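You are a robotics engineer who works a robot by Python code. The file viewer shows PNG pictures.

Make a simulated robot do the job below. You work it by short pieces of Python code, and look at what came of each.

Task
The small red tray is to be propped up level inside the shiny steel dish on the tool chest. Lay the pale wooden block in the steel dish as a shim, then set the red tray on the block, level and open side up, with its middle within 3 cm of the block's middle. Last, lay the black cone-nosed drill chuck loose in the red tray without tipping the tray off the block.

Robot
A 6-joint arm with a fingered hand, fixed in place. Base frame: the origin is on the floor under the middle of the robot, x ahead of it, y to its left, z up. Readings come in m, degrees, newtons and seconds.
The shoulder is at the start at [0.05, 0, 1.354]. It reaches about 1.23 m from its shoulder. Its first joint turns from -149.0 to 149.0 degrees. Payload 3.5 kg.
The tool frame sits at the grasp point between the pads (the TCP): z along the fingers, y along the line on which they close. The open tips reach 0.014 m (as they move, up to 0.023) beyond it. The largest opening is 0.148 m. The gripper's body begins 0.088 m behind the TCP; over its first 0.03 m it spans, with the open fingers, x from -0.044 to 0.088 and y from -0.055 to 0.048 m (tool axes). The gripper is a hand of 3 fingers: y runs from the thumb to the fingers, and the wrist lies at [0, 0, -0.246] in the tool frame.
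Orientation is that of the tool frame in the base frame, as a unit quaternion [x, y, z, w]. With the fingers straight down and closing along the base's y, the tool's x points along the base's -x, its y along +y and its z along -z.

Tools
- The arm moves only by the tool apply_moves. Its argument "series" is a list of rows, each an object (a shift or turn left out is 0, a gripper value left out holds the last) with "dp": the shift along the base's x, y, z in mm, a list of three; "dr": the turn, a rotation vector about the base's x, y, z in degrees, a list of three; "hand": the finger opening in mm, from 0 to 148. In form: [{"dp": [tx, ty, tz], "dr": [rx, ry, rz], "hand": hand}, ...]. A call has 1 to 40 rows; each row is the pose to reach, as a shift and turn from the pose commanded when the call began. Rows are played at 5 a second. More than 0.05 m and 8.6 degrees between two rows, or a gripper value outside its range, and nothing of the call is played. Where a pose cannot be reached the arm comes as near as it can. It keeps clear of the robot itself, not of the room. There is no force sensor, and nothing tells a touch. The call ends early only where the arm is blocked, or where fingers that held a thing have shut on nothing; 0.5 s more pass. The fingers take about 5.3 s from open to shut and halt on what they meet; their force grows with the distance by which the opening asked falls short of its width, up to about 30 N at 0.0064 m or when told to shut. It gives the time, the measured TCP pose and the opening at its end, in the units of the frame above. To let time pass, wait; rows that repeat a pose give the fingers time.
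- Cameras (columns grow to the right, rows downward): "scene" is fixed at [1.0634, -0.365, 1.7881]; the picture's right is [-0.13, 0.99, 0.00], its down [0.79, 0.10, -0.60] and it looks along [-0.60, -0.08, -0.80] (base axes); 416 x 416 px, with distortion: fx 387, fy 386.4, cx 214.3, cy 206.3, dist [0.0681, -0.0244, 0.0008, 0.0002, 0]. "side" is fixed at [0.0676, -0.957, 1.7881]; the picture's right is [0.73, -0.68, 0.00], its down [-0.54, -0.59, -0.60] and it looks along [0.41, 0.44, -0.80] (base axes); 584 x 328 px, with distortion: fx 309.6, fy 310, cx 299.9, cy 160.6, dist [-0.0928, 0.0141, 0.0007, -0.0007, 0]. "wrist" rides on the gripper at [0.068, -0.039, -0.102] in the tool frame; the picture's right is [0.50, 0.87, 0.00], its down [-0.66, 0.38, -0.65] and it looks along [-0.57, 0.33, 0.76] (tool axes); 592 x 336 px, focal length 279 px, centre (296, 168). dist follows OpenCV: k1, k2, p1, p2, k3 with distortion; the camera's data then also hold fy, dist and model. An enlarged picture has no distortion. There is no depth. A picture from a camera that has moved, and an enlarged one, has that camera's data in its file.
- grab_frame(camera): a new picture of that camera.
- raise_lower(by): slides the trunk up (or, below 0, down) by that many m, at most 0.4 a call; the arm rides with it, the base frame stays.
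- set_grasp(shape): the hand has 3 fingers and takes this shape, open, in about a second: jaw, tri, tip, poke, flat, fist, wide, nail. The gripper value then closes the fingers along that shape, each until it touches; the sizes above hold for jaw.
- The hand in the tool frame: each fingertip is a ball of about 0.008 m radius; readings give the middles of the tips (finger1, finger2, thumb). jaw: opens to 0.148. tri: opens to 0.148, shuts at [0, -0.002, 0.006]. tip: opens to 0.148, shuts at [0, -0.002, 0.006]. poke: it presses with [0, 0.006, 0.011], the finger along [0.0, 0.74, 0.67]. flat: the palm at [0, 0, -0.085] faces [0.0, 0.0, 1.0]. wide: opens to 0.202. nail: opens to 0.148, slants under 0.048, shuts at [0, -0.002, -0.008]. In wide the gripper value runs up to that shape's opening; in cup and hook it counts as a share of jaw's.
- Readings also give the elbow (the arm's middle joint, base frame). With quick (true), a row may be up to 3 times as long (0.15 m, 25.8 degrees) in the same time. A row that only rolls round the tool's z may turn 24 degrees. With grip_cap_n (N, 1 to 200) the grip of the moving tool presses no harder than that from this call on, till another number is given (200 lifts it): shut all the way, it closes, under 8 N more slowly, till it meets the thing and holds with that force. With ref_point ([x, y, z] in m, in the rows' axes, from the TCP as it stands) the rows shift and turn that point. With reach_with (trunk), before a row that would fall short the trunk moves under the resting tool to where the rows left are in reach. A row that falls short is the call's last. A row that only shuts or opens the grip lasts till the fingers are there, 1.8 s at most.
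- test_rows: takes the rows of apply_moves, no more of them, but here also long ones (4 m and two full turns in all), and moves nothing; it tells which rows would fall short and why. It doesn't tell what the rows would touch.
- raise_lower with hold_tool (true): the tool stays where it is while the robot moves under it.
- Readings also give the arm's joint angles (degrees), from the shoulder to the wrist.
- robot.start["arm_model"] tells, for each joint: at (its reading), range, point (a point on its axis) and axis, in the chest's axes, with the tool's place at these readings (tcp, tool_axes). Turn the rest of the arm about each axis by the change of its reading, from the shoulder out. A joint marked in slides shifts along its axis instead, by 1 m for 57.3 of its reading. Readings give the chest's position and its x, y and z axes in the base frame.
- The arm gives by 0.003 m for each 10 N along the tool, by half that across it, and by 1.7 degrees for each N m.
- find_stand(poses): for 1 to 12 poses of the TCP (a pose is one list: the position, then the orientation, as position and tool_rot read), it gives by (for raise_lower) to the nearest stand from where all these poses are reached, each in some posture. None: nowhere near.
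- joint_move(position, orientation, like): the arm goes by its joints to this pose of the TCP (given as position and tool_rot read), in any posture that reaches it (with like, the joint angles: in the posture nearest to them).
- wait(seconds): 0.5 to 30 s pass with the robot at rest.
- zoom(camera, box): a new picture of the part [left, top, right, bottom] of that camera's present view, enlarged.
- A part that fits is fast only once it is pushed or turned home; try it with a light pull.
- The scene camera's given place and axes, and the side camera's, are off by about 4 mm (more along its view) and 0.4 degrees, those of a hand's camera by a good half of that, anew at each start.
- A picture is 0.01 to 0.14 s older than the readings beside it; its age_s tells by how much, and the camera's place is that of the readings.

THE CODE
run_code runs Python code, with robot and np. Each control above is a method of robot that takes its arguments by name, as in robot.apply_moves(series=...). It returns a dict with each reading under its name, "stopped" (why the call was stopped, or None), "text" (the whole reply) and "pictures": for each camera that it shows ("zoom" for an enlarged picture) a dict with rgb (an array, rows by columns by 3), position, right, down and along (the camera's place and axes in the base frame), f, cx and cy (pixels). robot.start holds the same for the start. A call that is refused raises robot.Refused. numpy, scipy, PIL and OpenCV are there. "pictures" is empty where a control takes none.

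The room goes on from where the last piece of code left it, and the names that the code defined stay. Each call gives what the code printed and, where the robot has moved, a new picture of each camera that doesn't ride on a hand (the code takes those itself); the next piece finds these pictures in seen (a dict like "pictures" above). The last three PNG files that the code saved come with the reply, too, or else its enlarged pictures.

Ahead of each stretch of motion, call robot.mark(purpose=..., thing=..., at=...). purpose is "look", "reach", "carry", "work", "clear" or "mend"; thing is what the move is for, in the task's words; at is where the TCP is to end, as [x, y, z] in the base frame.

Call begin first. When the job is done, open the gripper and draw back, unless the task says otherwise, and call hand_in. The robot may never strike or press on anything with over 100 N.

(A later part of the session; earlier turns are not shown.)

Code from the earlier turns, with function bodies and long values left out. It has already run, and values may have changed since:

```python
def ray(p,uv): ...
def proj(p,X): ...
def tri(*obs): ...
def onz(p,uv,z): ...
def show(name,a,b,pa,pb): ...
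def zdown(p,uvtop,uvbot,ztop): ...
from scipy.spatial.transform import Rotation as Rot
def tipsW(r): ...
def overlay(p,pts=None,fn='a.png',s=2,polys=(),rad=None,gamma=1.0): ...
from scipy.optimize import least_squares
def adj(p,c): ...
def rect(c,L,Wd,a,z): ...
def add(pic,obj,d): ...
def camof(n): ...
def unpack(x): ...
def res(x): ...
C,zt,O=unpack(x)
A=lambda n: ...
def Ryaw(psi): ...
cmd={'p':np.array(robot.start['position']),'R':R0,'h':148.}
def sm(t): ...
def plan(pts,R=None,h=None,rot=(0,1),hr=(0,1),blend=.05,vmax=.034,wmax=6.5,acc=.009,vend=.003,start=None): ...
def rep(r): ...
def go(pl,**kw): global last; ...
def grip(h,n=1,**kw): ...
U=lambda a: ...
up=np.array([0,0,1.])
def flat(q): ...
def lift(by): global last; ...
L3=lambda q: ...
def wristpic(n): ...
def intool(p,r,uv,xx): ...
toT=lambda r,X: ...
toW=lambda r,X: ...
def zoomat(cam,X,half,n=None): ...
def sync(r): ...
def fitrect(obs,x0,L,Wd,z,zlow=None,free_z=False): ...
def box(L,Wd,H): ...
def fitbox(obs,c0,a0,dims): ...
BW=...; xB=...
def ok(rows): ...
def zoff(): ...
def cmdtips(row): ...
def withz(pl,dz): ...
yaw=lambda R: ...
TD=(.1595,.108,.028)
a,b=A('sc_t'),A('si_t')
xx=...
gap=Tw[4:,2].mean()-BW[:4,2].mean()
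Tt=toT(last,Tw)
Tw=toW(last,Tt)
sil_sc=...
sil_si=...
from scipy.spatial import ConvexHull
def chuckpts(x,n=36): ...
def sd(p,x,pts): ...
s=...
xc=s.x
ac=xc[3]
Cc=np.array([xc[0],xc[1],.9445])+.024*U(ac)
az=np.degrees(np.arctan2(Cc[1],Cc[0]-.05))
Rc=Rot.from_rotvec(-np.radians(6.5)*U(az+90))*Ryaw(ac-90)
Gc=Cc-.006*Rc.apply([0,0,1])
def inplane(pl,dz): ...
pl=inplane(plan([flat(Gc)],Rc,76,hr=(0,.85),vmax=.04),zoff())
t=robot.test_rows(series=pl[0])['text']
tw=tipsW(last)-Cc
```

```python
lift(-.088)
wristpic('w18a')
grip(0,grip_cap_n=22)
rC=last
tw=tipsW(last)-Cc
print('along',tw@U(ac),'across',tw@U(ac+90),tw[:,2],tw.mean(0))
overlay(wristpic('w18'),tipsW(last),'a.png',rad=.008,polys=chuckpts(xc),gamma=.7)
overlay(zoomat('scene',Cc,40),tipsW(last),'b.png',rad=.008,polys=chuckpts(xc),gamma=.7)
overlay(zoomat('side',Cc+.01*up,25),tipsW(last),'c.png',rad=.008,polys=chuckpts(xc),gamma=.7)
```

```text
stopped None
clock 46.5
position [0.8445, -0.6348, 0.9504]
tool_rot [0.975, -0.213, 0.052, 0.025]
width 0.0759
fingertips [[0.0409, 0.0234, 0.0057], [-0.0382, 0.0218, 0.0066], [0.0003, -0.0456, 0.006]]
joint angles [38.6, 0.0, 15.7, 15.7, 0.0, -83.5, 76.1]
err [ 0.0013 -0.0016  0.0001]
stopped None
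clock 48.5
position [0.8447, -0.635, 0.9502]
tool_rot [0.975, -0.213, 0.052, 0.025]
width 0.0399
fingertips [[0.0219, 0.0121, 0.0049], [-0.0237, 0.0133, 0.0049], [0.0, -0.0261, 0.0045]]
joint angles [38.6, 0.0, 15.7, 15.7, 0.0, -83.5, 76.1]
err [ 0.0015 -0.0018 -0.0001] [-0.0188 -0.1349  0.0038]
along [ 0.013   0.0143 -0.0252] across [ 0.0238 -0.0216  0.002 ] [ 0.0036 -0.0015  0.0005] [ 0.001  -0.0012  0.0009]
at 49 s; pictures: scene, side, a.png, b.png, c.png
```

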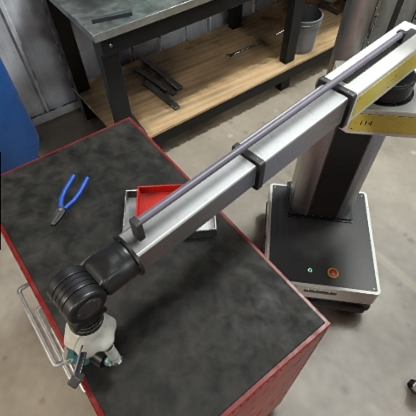

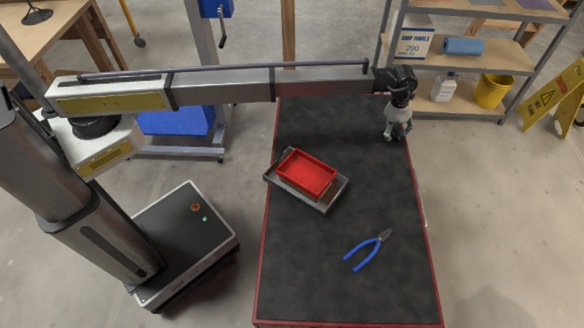

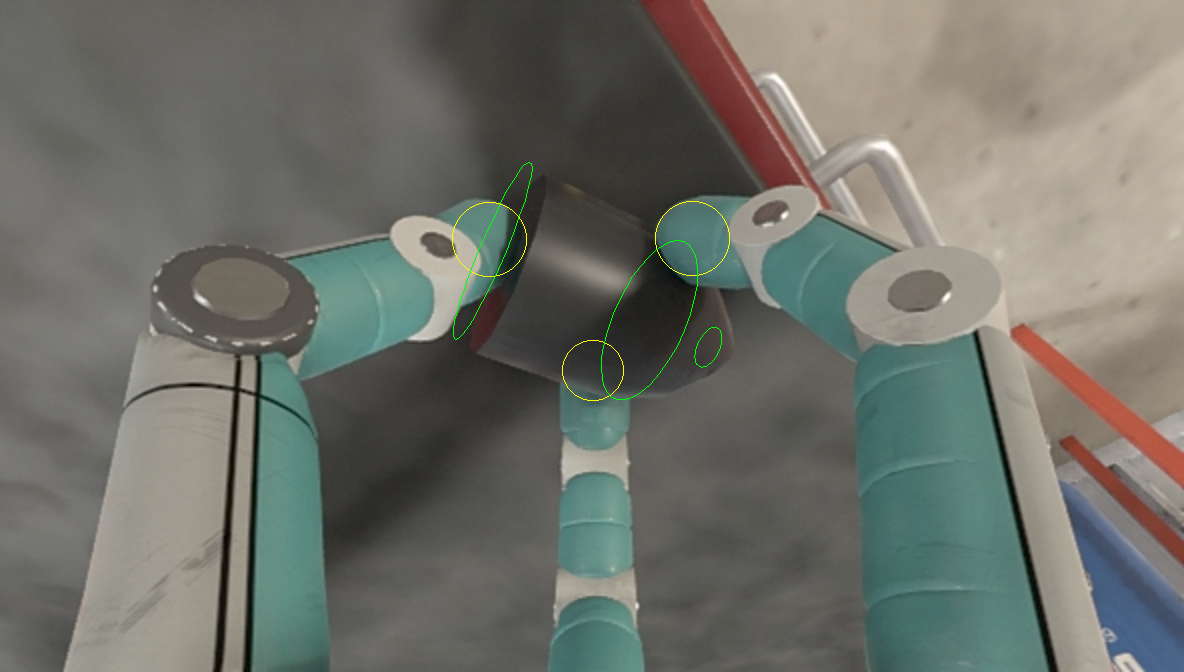

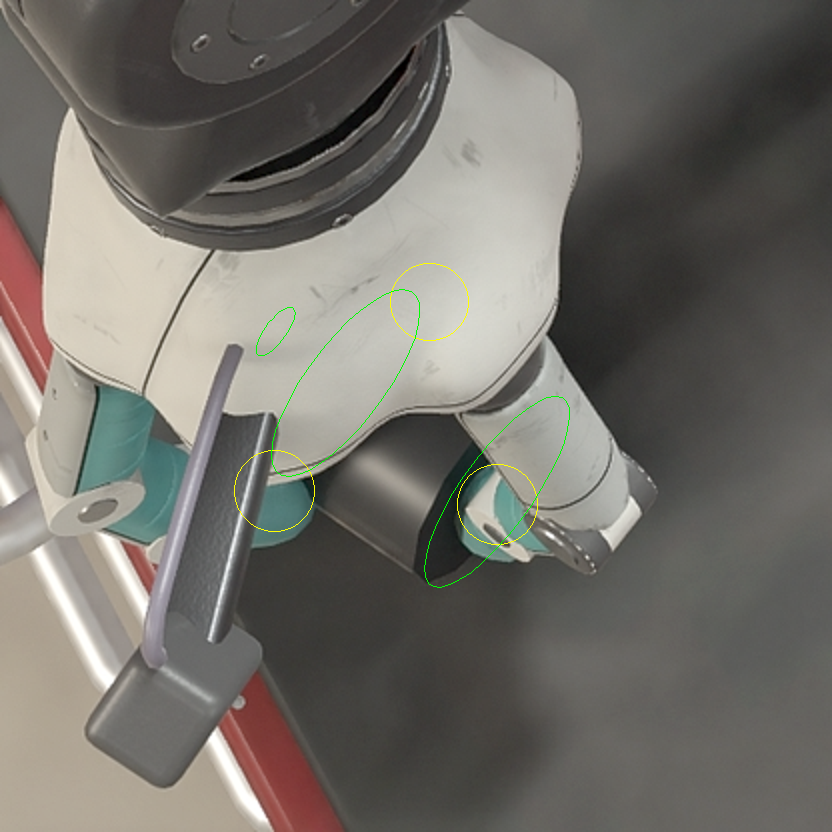

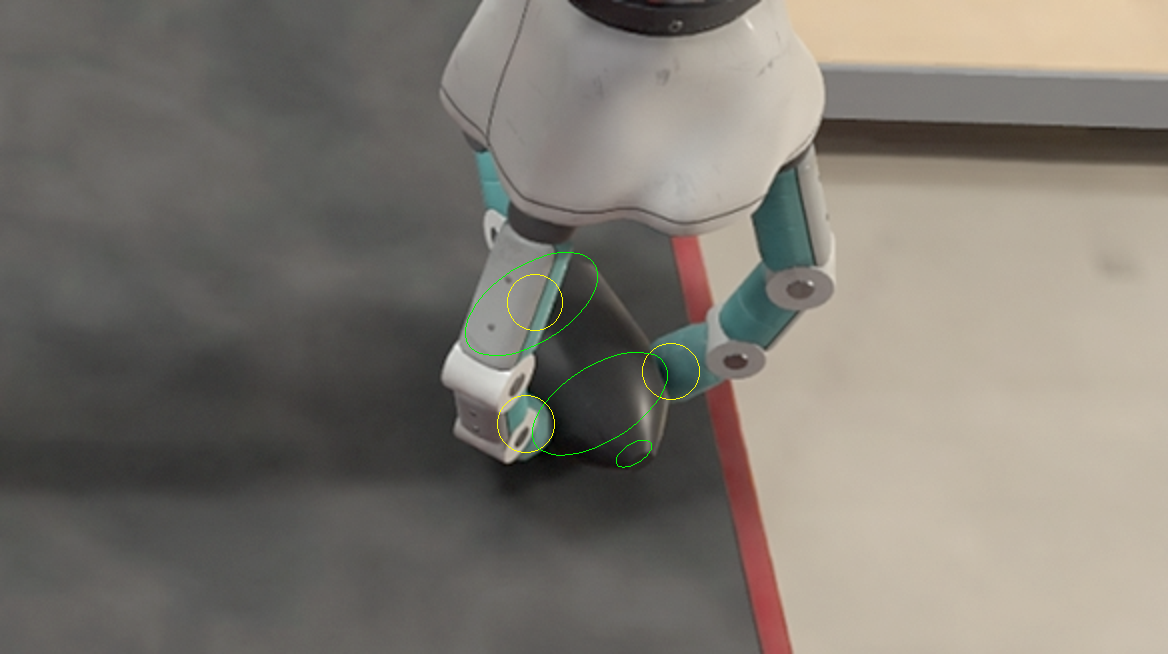

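```python
Tc2=np.array([xx[0],xx[1],0])
robot.mark(purpose='carry',thing='black cone-nosed drill chuck',at=L3(Tc2+.996*up))
xc2=xc.copy();xc2[:2]+=(.0042*U(ac)+.001*U(ac+90))[:2]
Ct=[toT(rC,q) for q in chuckpts(xc2)]
lift(.097)
Cw=[toW(last,q) for q in Ct]
overlay(wristpic('w19'),tipsW(last),'a.png',rad=.008,polys=Cw,gamma=.7)
overlay(zoomat('side',np.array(last['position']),25),None,'b.png',polys=Cw,gamma=.7)
overlay(zoomat('side',Tw.mean(0)-.01*up,36,'si_T'),None,'c.png')
```

```text
stopped None
clock 50.2
position [0.8439, -0.6329, 1.0476]
tool_rot [0.975, -0.213, 0.051, 0.025]
width 0.0399
fingertips [[0.0211, 0.0122, 0.005], [-0.0237, 0.0133, 0.0049], [0.0, -0.0261, 0.0045]]
joint angles [38.6, 0.0, 15.7, 15.7, 0.0, -83.5, 76.1]
err [0.0007 0.0003 0.0003]
at 50 s; pictures: scene, side, a.png, b.png, c.png
```

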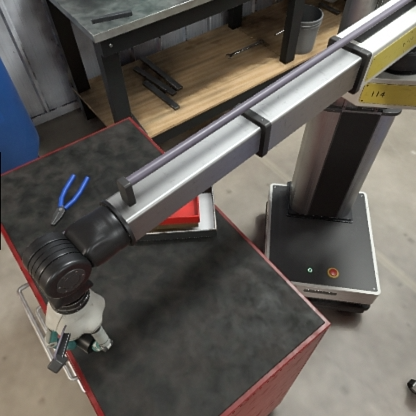

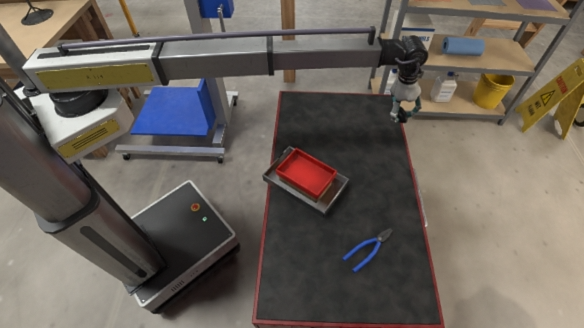

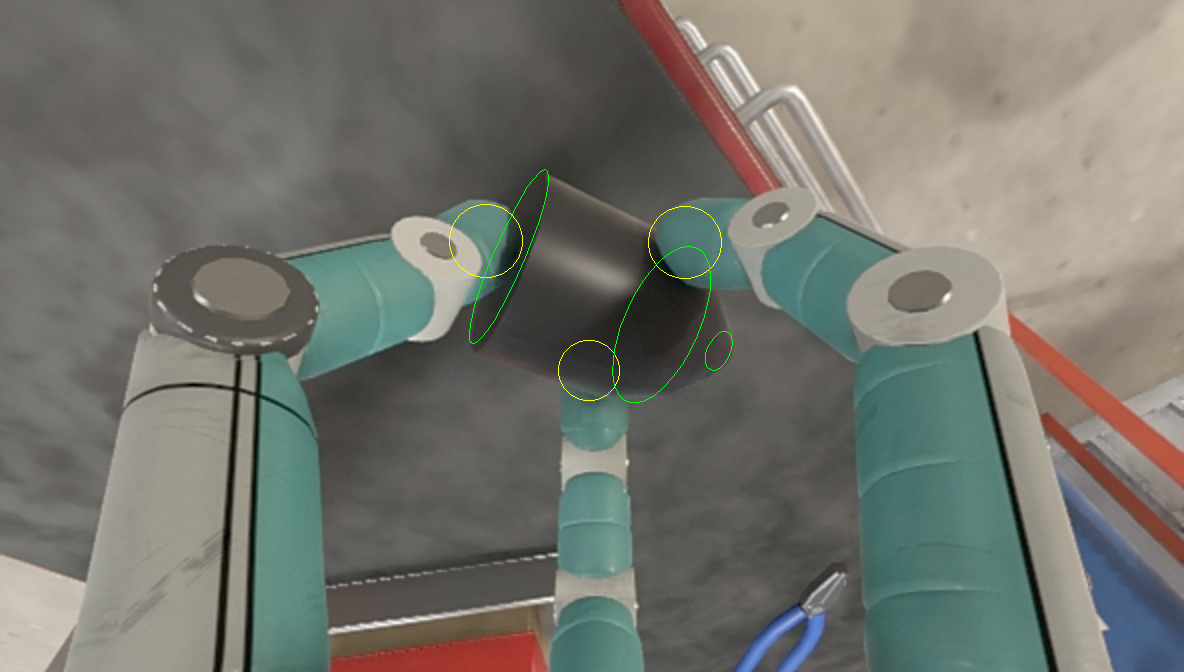

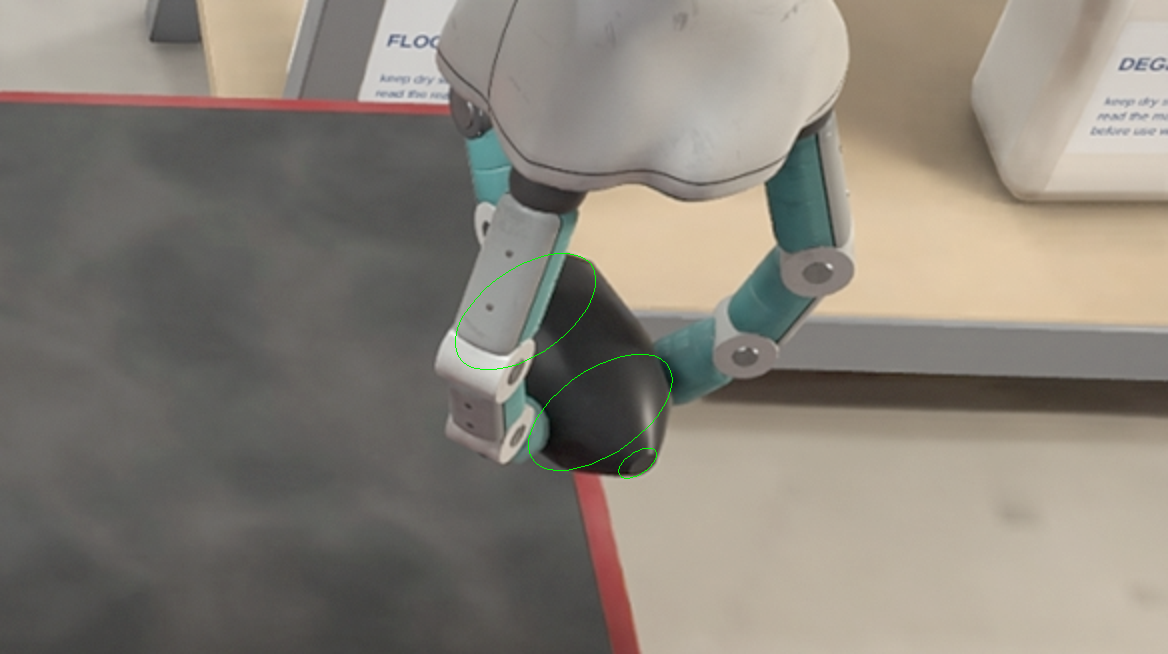

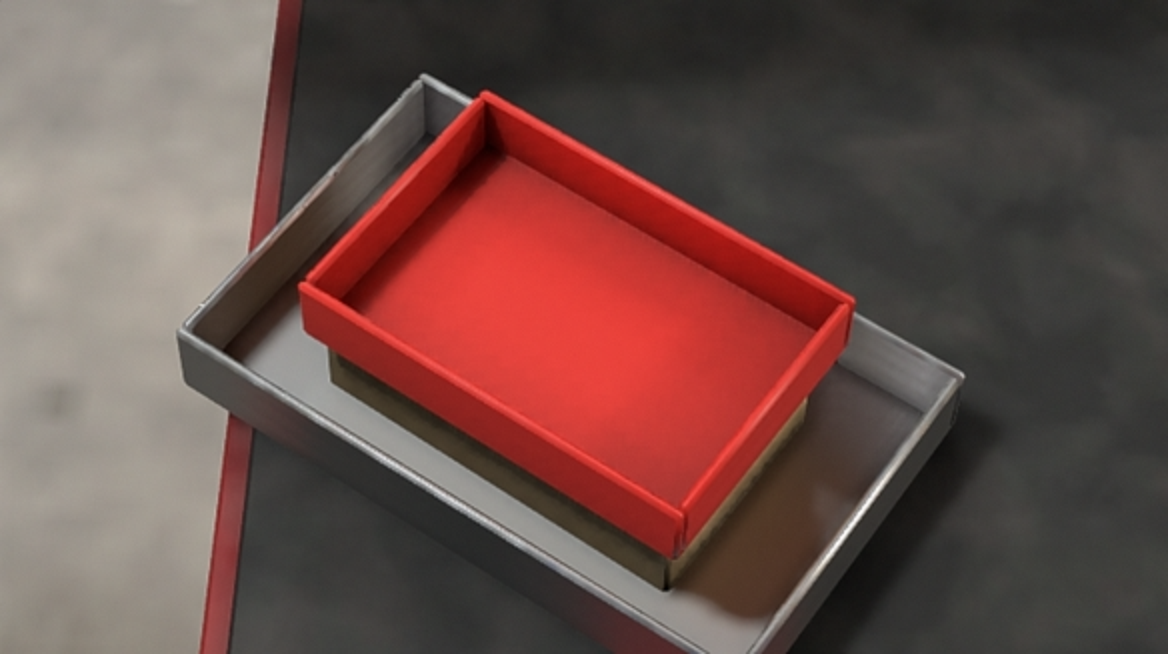

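```python
dyaw=-78.8-ac
Rn=Rot.from_euler('z',dyaw,degrees=True)*Rc
mid_t=toT(rC,xc2[:3]+.026*U(ac))
Pc=Tc2-Rn.apply(mid_t)*[1,1,0]+.996*up
d0=(cmdtips({'dp':[0,0,0]})-tipsW(last)).mean(0);print('cmd-meas',d0)
cmd['p']=np.array(last['position'])+d0*[1,1,0]
pl=inplane(plan([flat(Pc)],Rn,vmax=.036,acc=.008),zoff())
t=robot.test_rows(series=pl[0])['text'];print(len(pl[0]),t)
assert 'every row' in t
robot.mark(purpose='carry',thing='black cone-nosed drill chuck',at=L3(Pc))
go(pl);print([l for l in last['text'].split('\n') if 'reach' in l])
Cw=[toW(last,q) for q in Ct]
print('mid',toW(last,mid_t),'bottom',Cw[0][:,2].min(),Cw[1][:,2].min())
overlay(wristpic('w20'),None,'a.png',polys=Cw+[Tw[:4]],gamma=.8)
overlay(zoomat('scene',Tw.mean(0)+.02*up,50),None,'b.png',polys=Cw,gamma=.8)
overlay(zoomat('side',Tw.mean(0)+.02*up,32),None,'c.png',polys=Cw,gamma=.8)
```

```text
cmd-meas [-0.0003 -0.0003 -0.0004]
dz ok -3.0 2.5
16 every row is in reach
fingertips at the last pose, as now bent (base frame): [[0.49, -0.563, 1.045], [0.446, -0.574, 1.04], [0.462, -0.53, 1.042]]
stopped None
clock 53.7
position [0.4666, -0.5566, 1.0481]
tool_rot [0.994, 0.095, 0.057, 0.008]
width 0.0397
fingertips [[0.0217, 0.0131, 0.0062], [-0.0246, 0.0153, 0.0049], [-0.0002, -0.0252, 0.0045]]
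joint angles [55.0, 0.0, 6.8, 6.8, 5.3, -86.0, 23.9]
err [ 0.0003 -0.0011  0.0005] [ 0.0533 -0.1007 -0.2779]
[]
mid [ 0.4672 -0.562   1.0438] bottom 1.0232112745439708 1.023215602141123
at 54 s; pictures: scene, side, a.png, b.png, c.png
```

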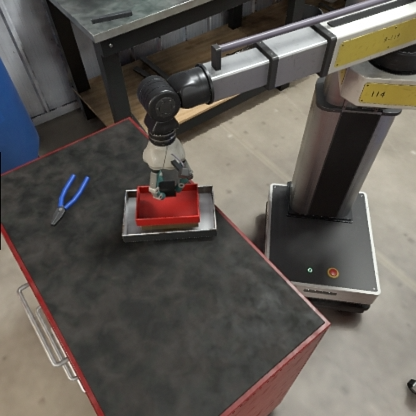

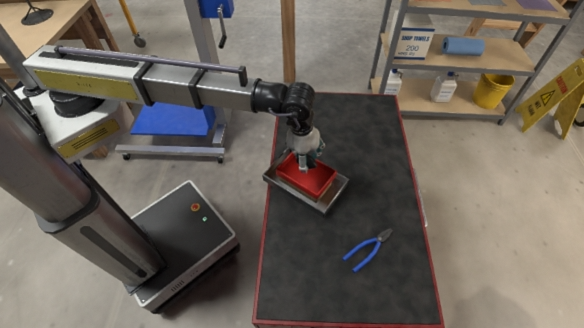

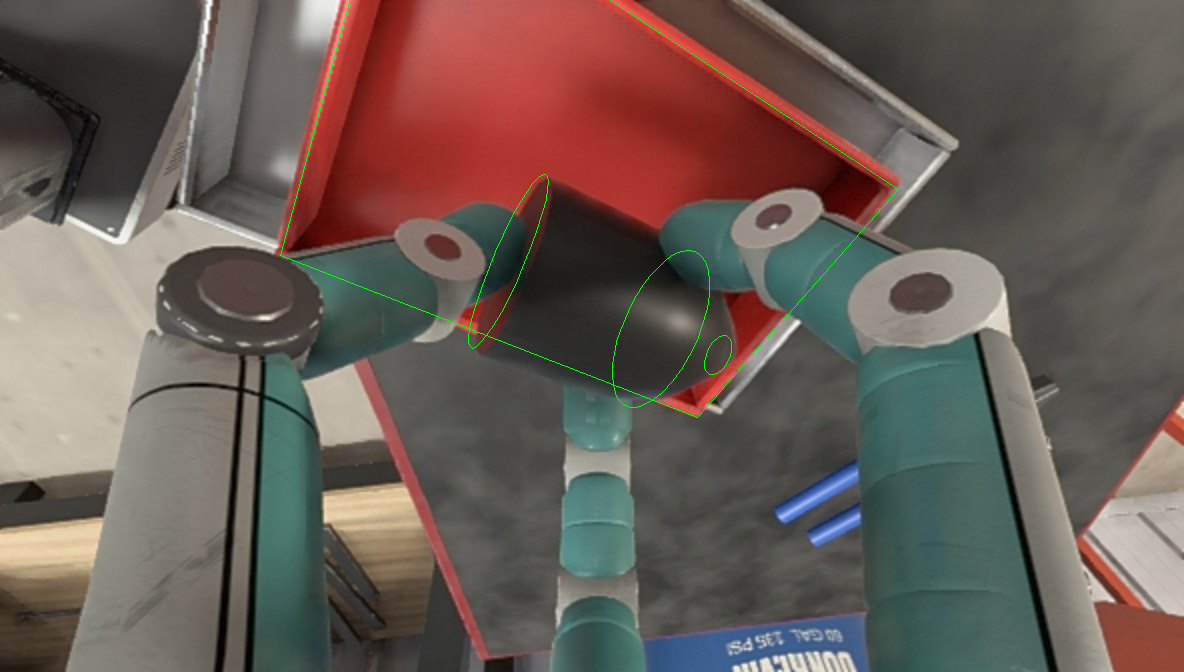

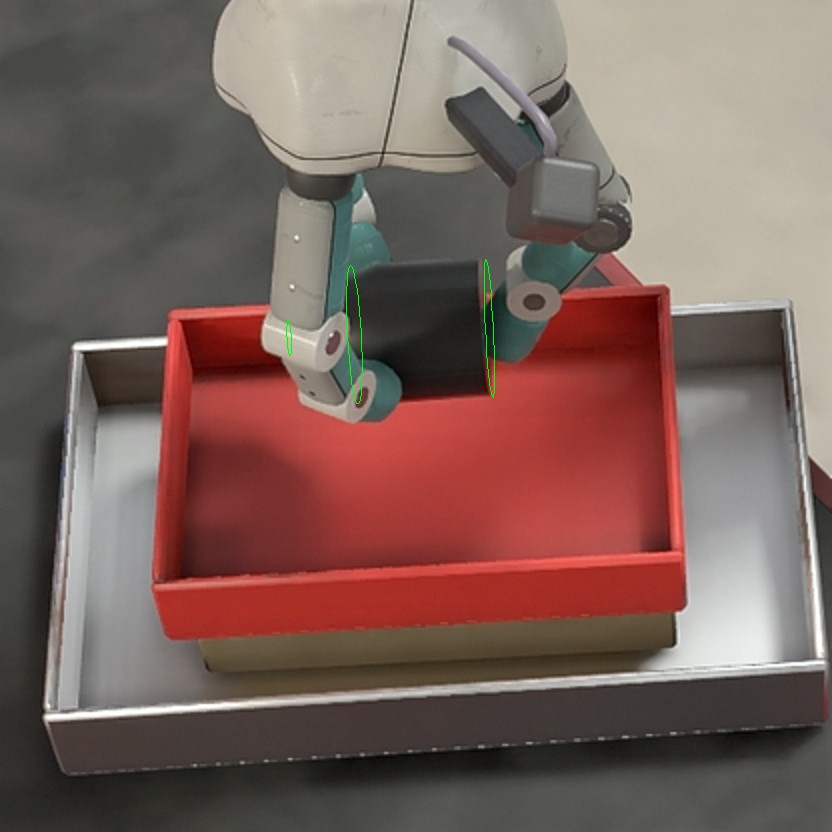

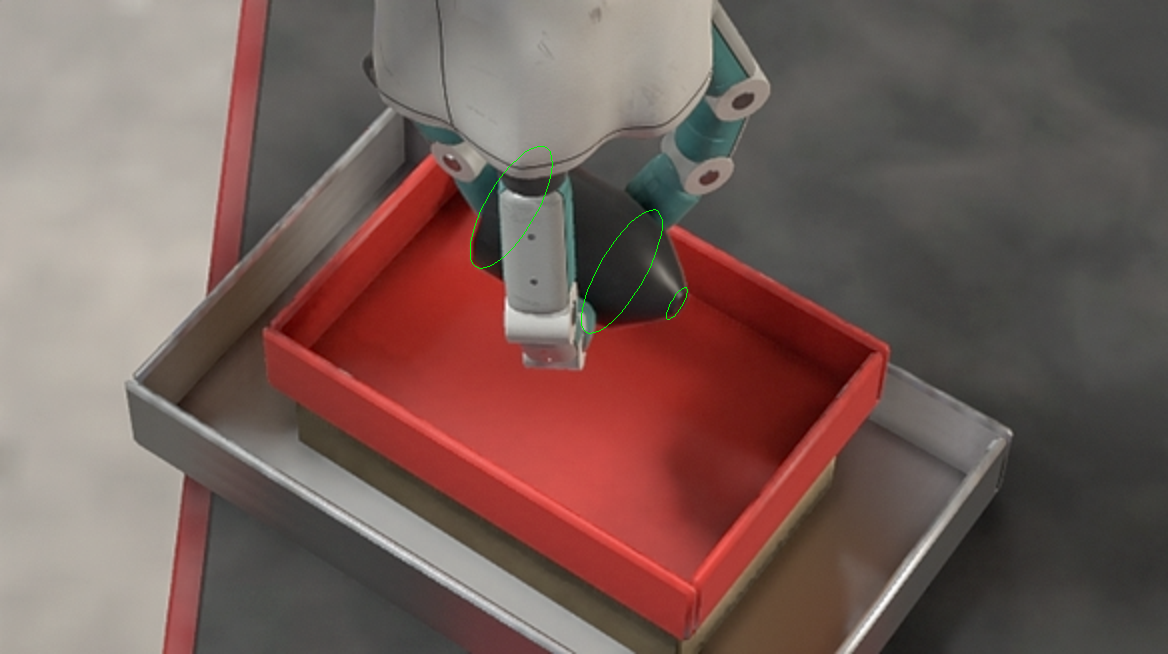

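```python
a,b=A('sc_t'),A('si_T')
xT,TW=fitbox([(a,3,(168,311)),(a,0,(669,285)),(a,2,(151,585)),(a,6,(165,640)),(a,1,(685,554)),(a,5,(686,610)),(b,0,(298,284)),(b,4,(305,332)),(b,3,(684,515)),(b,7,(680,560)),(b,2,(856,299)),(b,1,(484,90))],Tw.mean(0),-79,TD)
print('tray bottom',TW[4:,2])
lift(-.052)
Cw=[toW(last,q) for q in Ct]
print('mid',toW(last,mid_t),'bottom',Cw[0][:,2].min(),Cw[1][:,2].min())
overlay(wristpic('w21'),None,'a.png',polys=Cw+[TW[:4]],gamma=.8)
overlay(zoomat('scene',Tw.mean(0)+.02*up,50),None,'b.png',gamma=.8)
overlay(zoomat('side',Tw.mean(0)+.02*up,32),None,'c.png',gamma=.8)
```

```text
fit [  0.4674  -0.5612   0.9833 -78.539   -0.2822   0.0347] [ 0.6 -0.7 -0.2 -0.5  0.6  0.2  0.8 -0.9  0.1  1.   0.7 -0.5  1.2  0.5
  0.2 -0.3  0.1  1.1  0.2  0.3  1.2 -0.6  0.4 -0.1]
tray bottom [0.9689 0.969  0.9697 0.9697]
stopped None
clock 54.9
position [0.4676, -0.5575, 0.9965]
tool_rot [0.994, 0.095, 0.057, 0.008]
width 0.0392
fingertips [[0.0217, 0.0131, 0.0062], [-0.0246, 0.0153, 0.0049], [-0.0002, -0.0252, 0.0045]]
joint angles [55.0, 0.0, 6.8, 6.8, 5.3, -86.0, 23.9]
err [ 0.0013 -0.002   0.0009]
mid [ 0.4682 -0.5629  0.9922] bottom 0.9716112745439707 0.971615602141123
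at 55 s; pictures: scene, side, a.png, b.png, c.png
```

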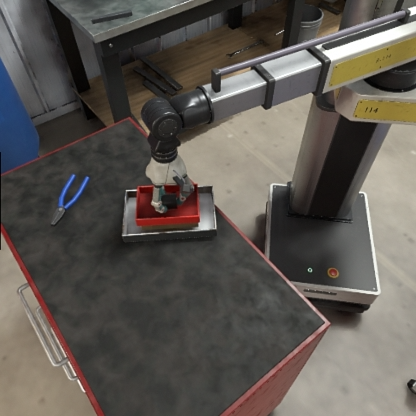

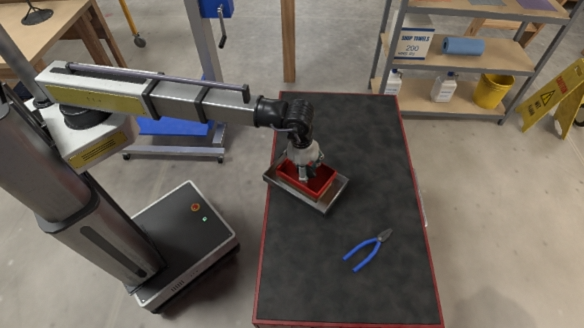

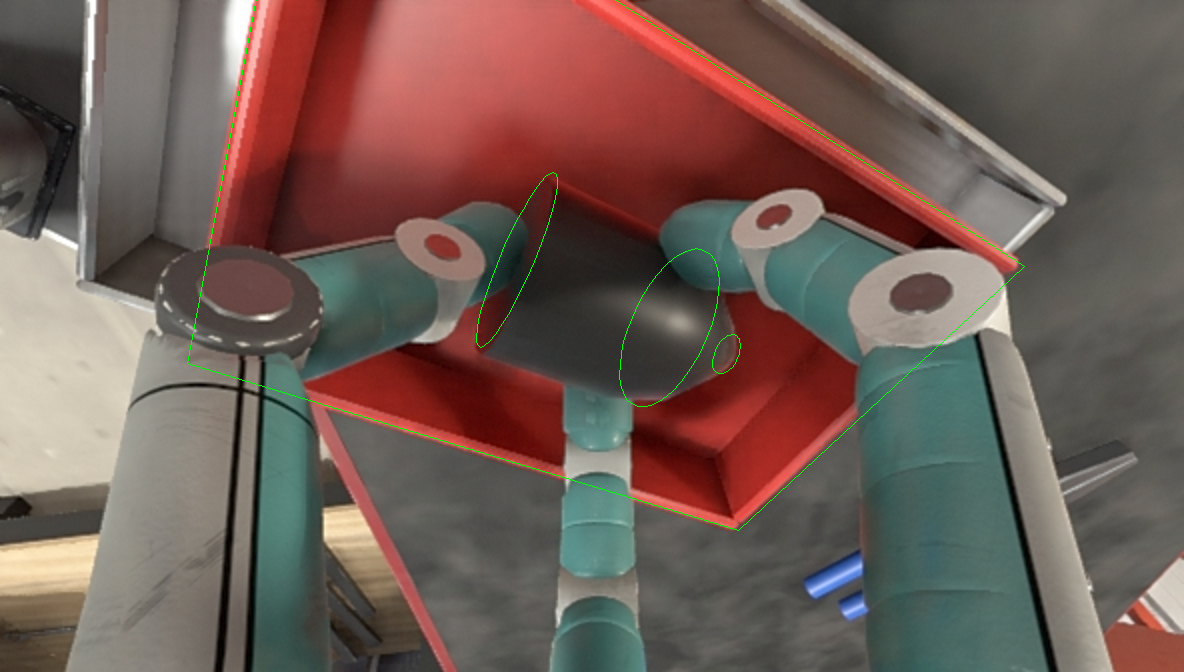

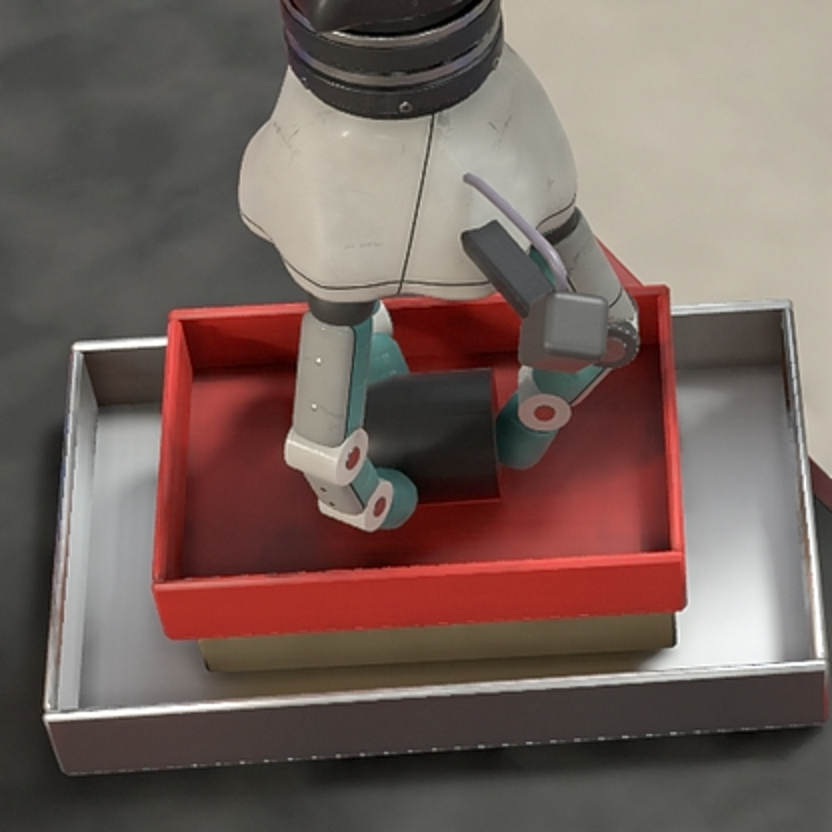

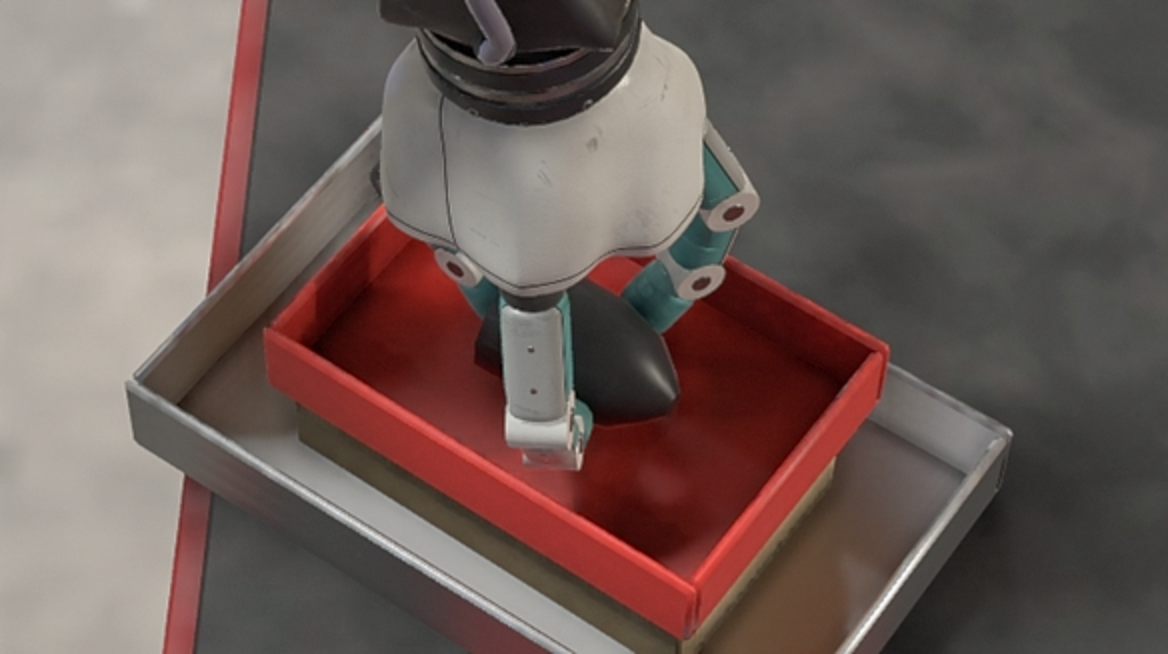

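```python
h=lambda *uv:np.array(uv)/2-.5
print('floor corner',tri((A('w21'),h(717,455)),(A('sc_t'),h(191,367))))
print('rim corner',tri((A('w21'),h(737,528)),(A('sc_t'),h(168,311)),(A('si_t'),h(694,591))))
silw=np.array([(556,179),(600,202),(650,229),(478,347),(520,365),(560,381),(735,335),(726,370),(680,393)])
sils=np.array([(420,372),(490,368),(425,504),(498,500)])
sili=np.array([(600,289),(660,330),(680,392),(668,413),(615,427),(477,365)])
def f(x):
    y=xc.copy();y[:4]=x
    return np.r_[sd(A('w21'),y,silw),sd(A('sc_t'),y,sils),sd(A('si_t'),y,sili)]
s=least_squares(f,[.463,-.537,.992,-79],x_scale=[.001]*3+[1]);print(s.x,np.round(s.fun,1),'underside',s.x[2]-.0203)
```

```text
floor corner (array([ 0.4334, -0.6461,  0.9712]), np.float64(0.001098233122612215))
rim corner (array([ 0.4305, -0.6496,  0.9972]), np.float64(0.000782817454150733))
[  0.4622  -0.5369   0.9921 -79.1028] [-0.3 -0.4 -1.  -1.4 -0.3  0.2  1.  -0.2  0.3 -0.1  0.2  0.  -0.2 -1.6
  0.6 -0.  -1.1 -0.5 -0.7] underside 0.9718323594571773
at 55 s; pictures: none, as the robot has not moved
```

```python
robot.mark(purpose='clear',thing='black cone-nosed drill chuck',at=L3(cmd['p']+.14*up))
grip(55)
tw=tipsW(last)-xT[:3];print('across',tw@U(11.4))
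overlay(wristpic('w22'),None,'a.png',gamma=.8)
overlay(zoomat('scene',Tw.mean(0)+.02*up,50),None,'b.png',gamma=.8)
overlay(zoomat('side',Tw.mean(0)+.02*up,32),None,'c.png',gamma=.8)
```

```text
stopped None
clock 56.3
position [0.4655, -0.5564, 0.9956]
tool_rot [0.994, 0.095, 0.057, 0.008]
width 0.0553
fingertips [[0.0311, 0.0183, 0.0059], [-0.0304, 0.0183, 0.0058], [0.0001, -0.0359, 0.0058]]
joint angles [55.0, 0.0, 6.8, 6.8, 5.2, -86.0, 23.9]
err [-0.0008 -0.0009  0.    ] [ 0.0533 -0.1007 -0.2779]
across [ 0.0304 -0.0307  0.0001]
at 56 s; pictures: scene, side, a.png, b.png, c.png
```

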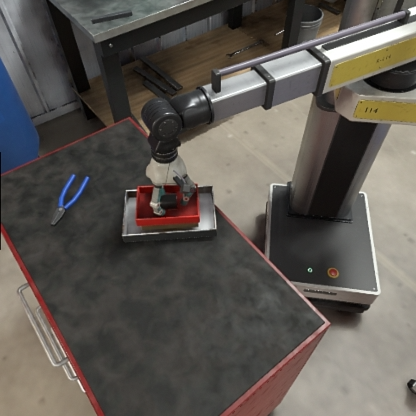

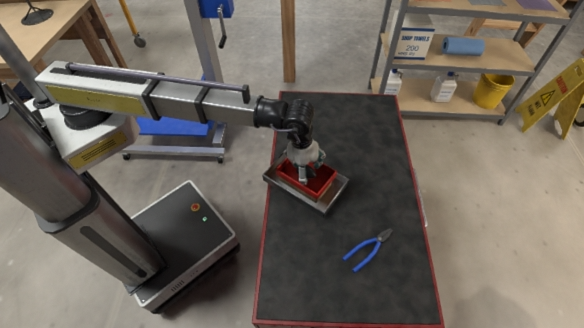

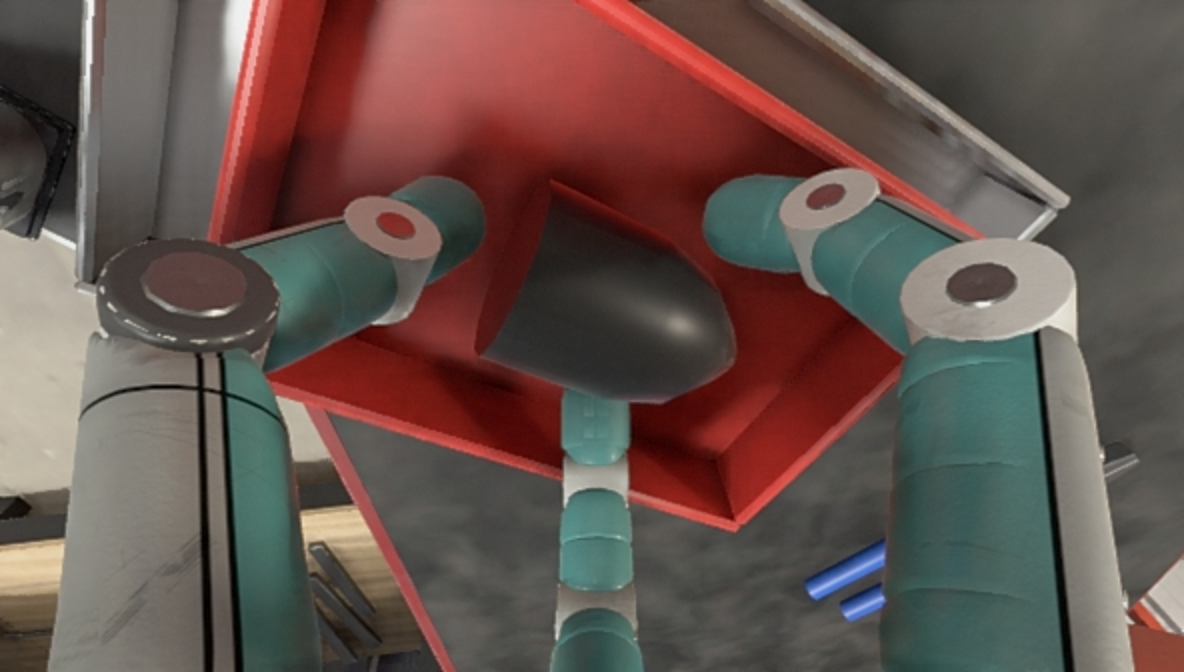

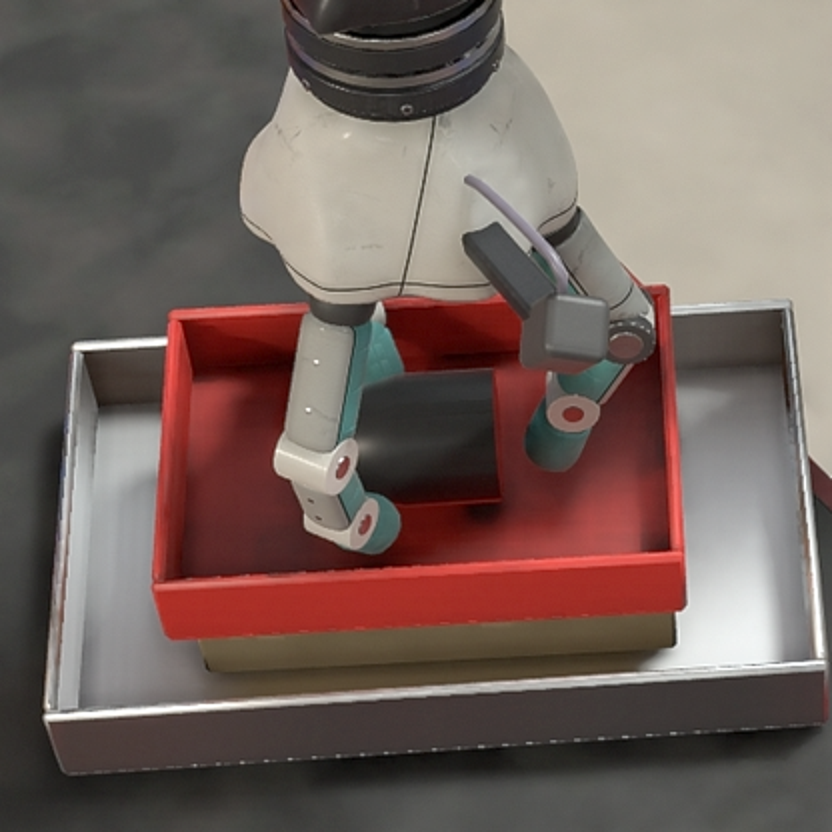

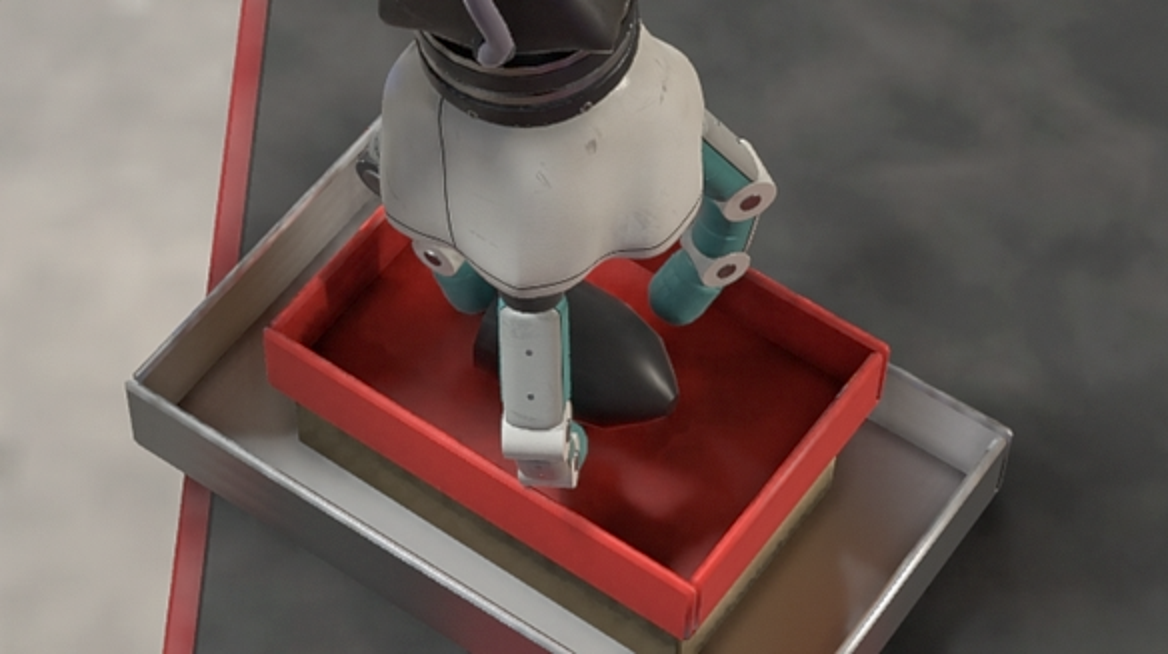

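```python
robot.mark(purpose='clear',thing='black cone-nosed drill chuck',at=L3(cmd['p']+.17*up))
lift(.17)
overlay(zoomat('scene',Tw.mean(0)-.01*up,54),None,'a.png',polys=[O['D'][:4]])
overlay(zoomat('side',Tw.mean(0)-.02*up,37),BW[4:],'b.png',polys=[TW[:4]])
```

```text
stopped None
clock 58.8
position [0.4676, -0.5554, 1.165]
tool_rot [0.994, 0.094, 0.057, 0.008]
width 0.0548
fingertips [[0.0311, 0.0183, 0.0059], [-0.03, 0.0176, 0.0059], [0.0001, -0.0359, 0.0058]]
joint angles [55.0, 0.0, 6.8, 6.8, 5.2, -86.1, 23.9]
err [ 0.0013  0.0001 -0.0006]
at 59 s; pictures: scene, side, a.png, b.png
```

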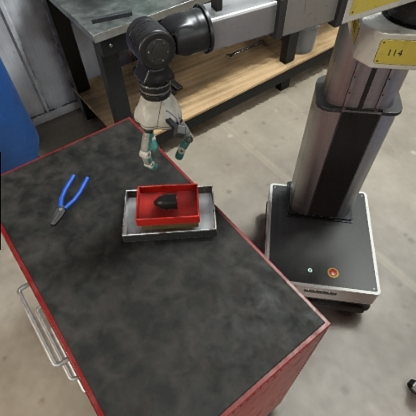

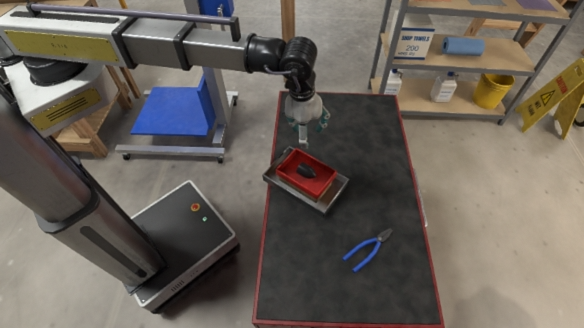

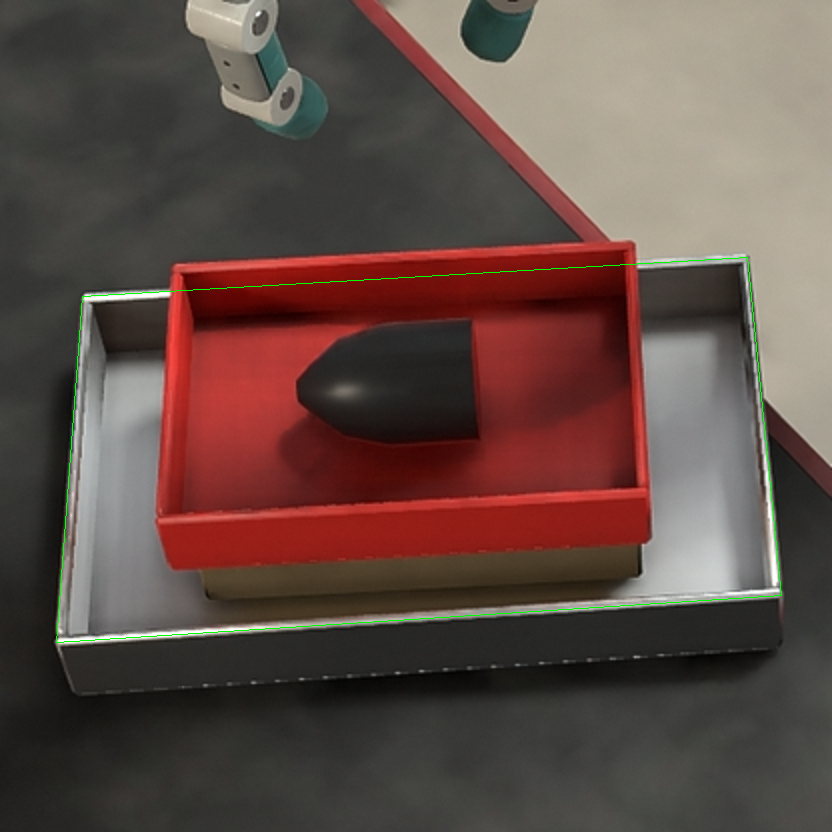

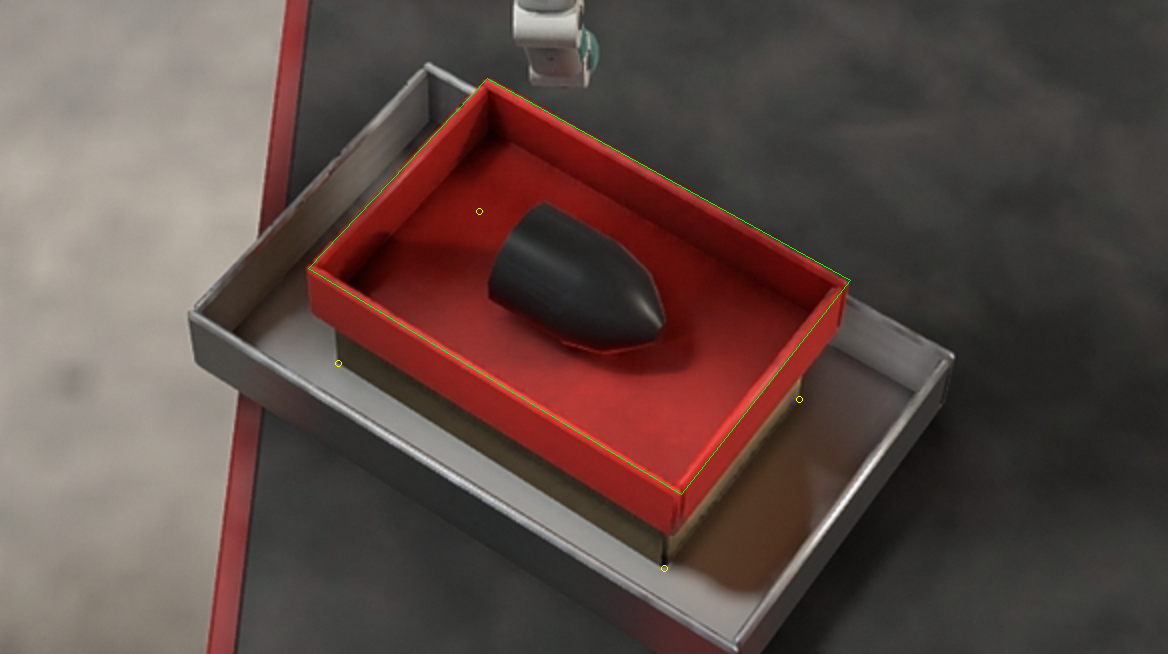

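Request:
hand_in()

```text
Handed in.
```

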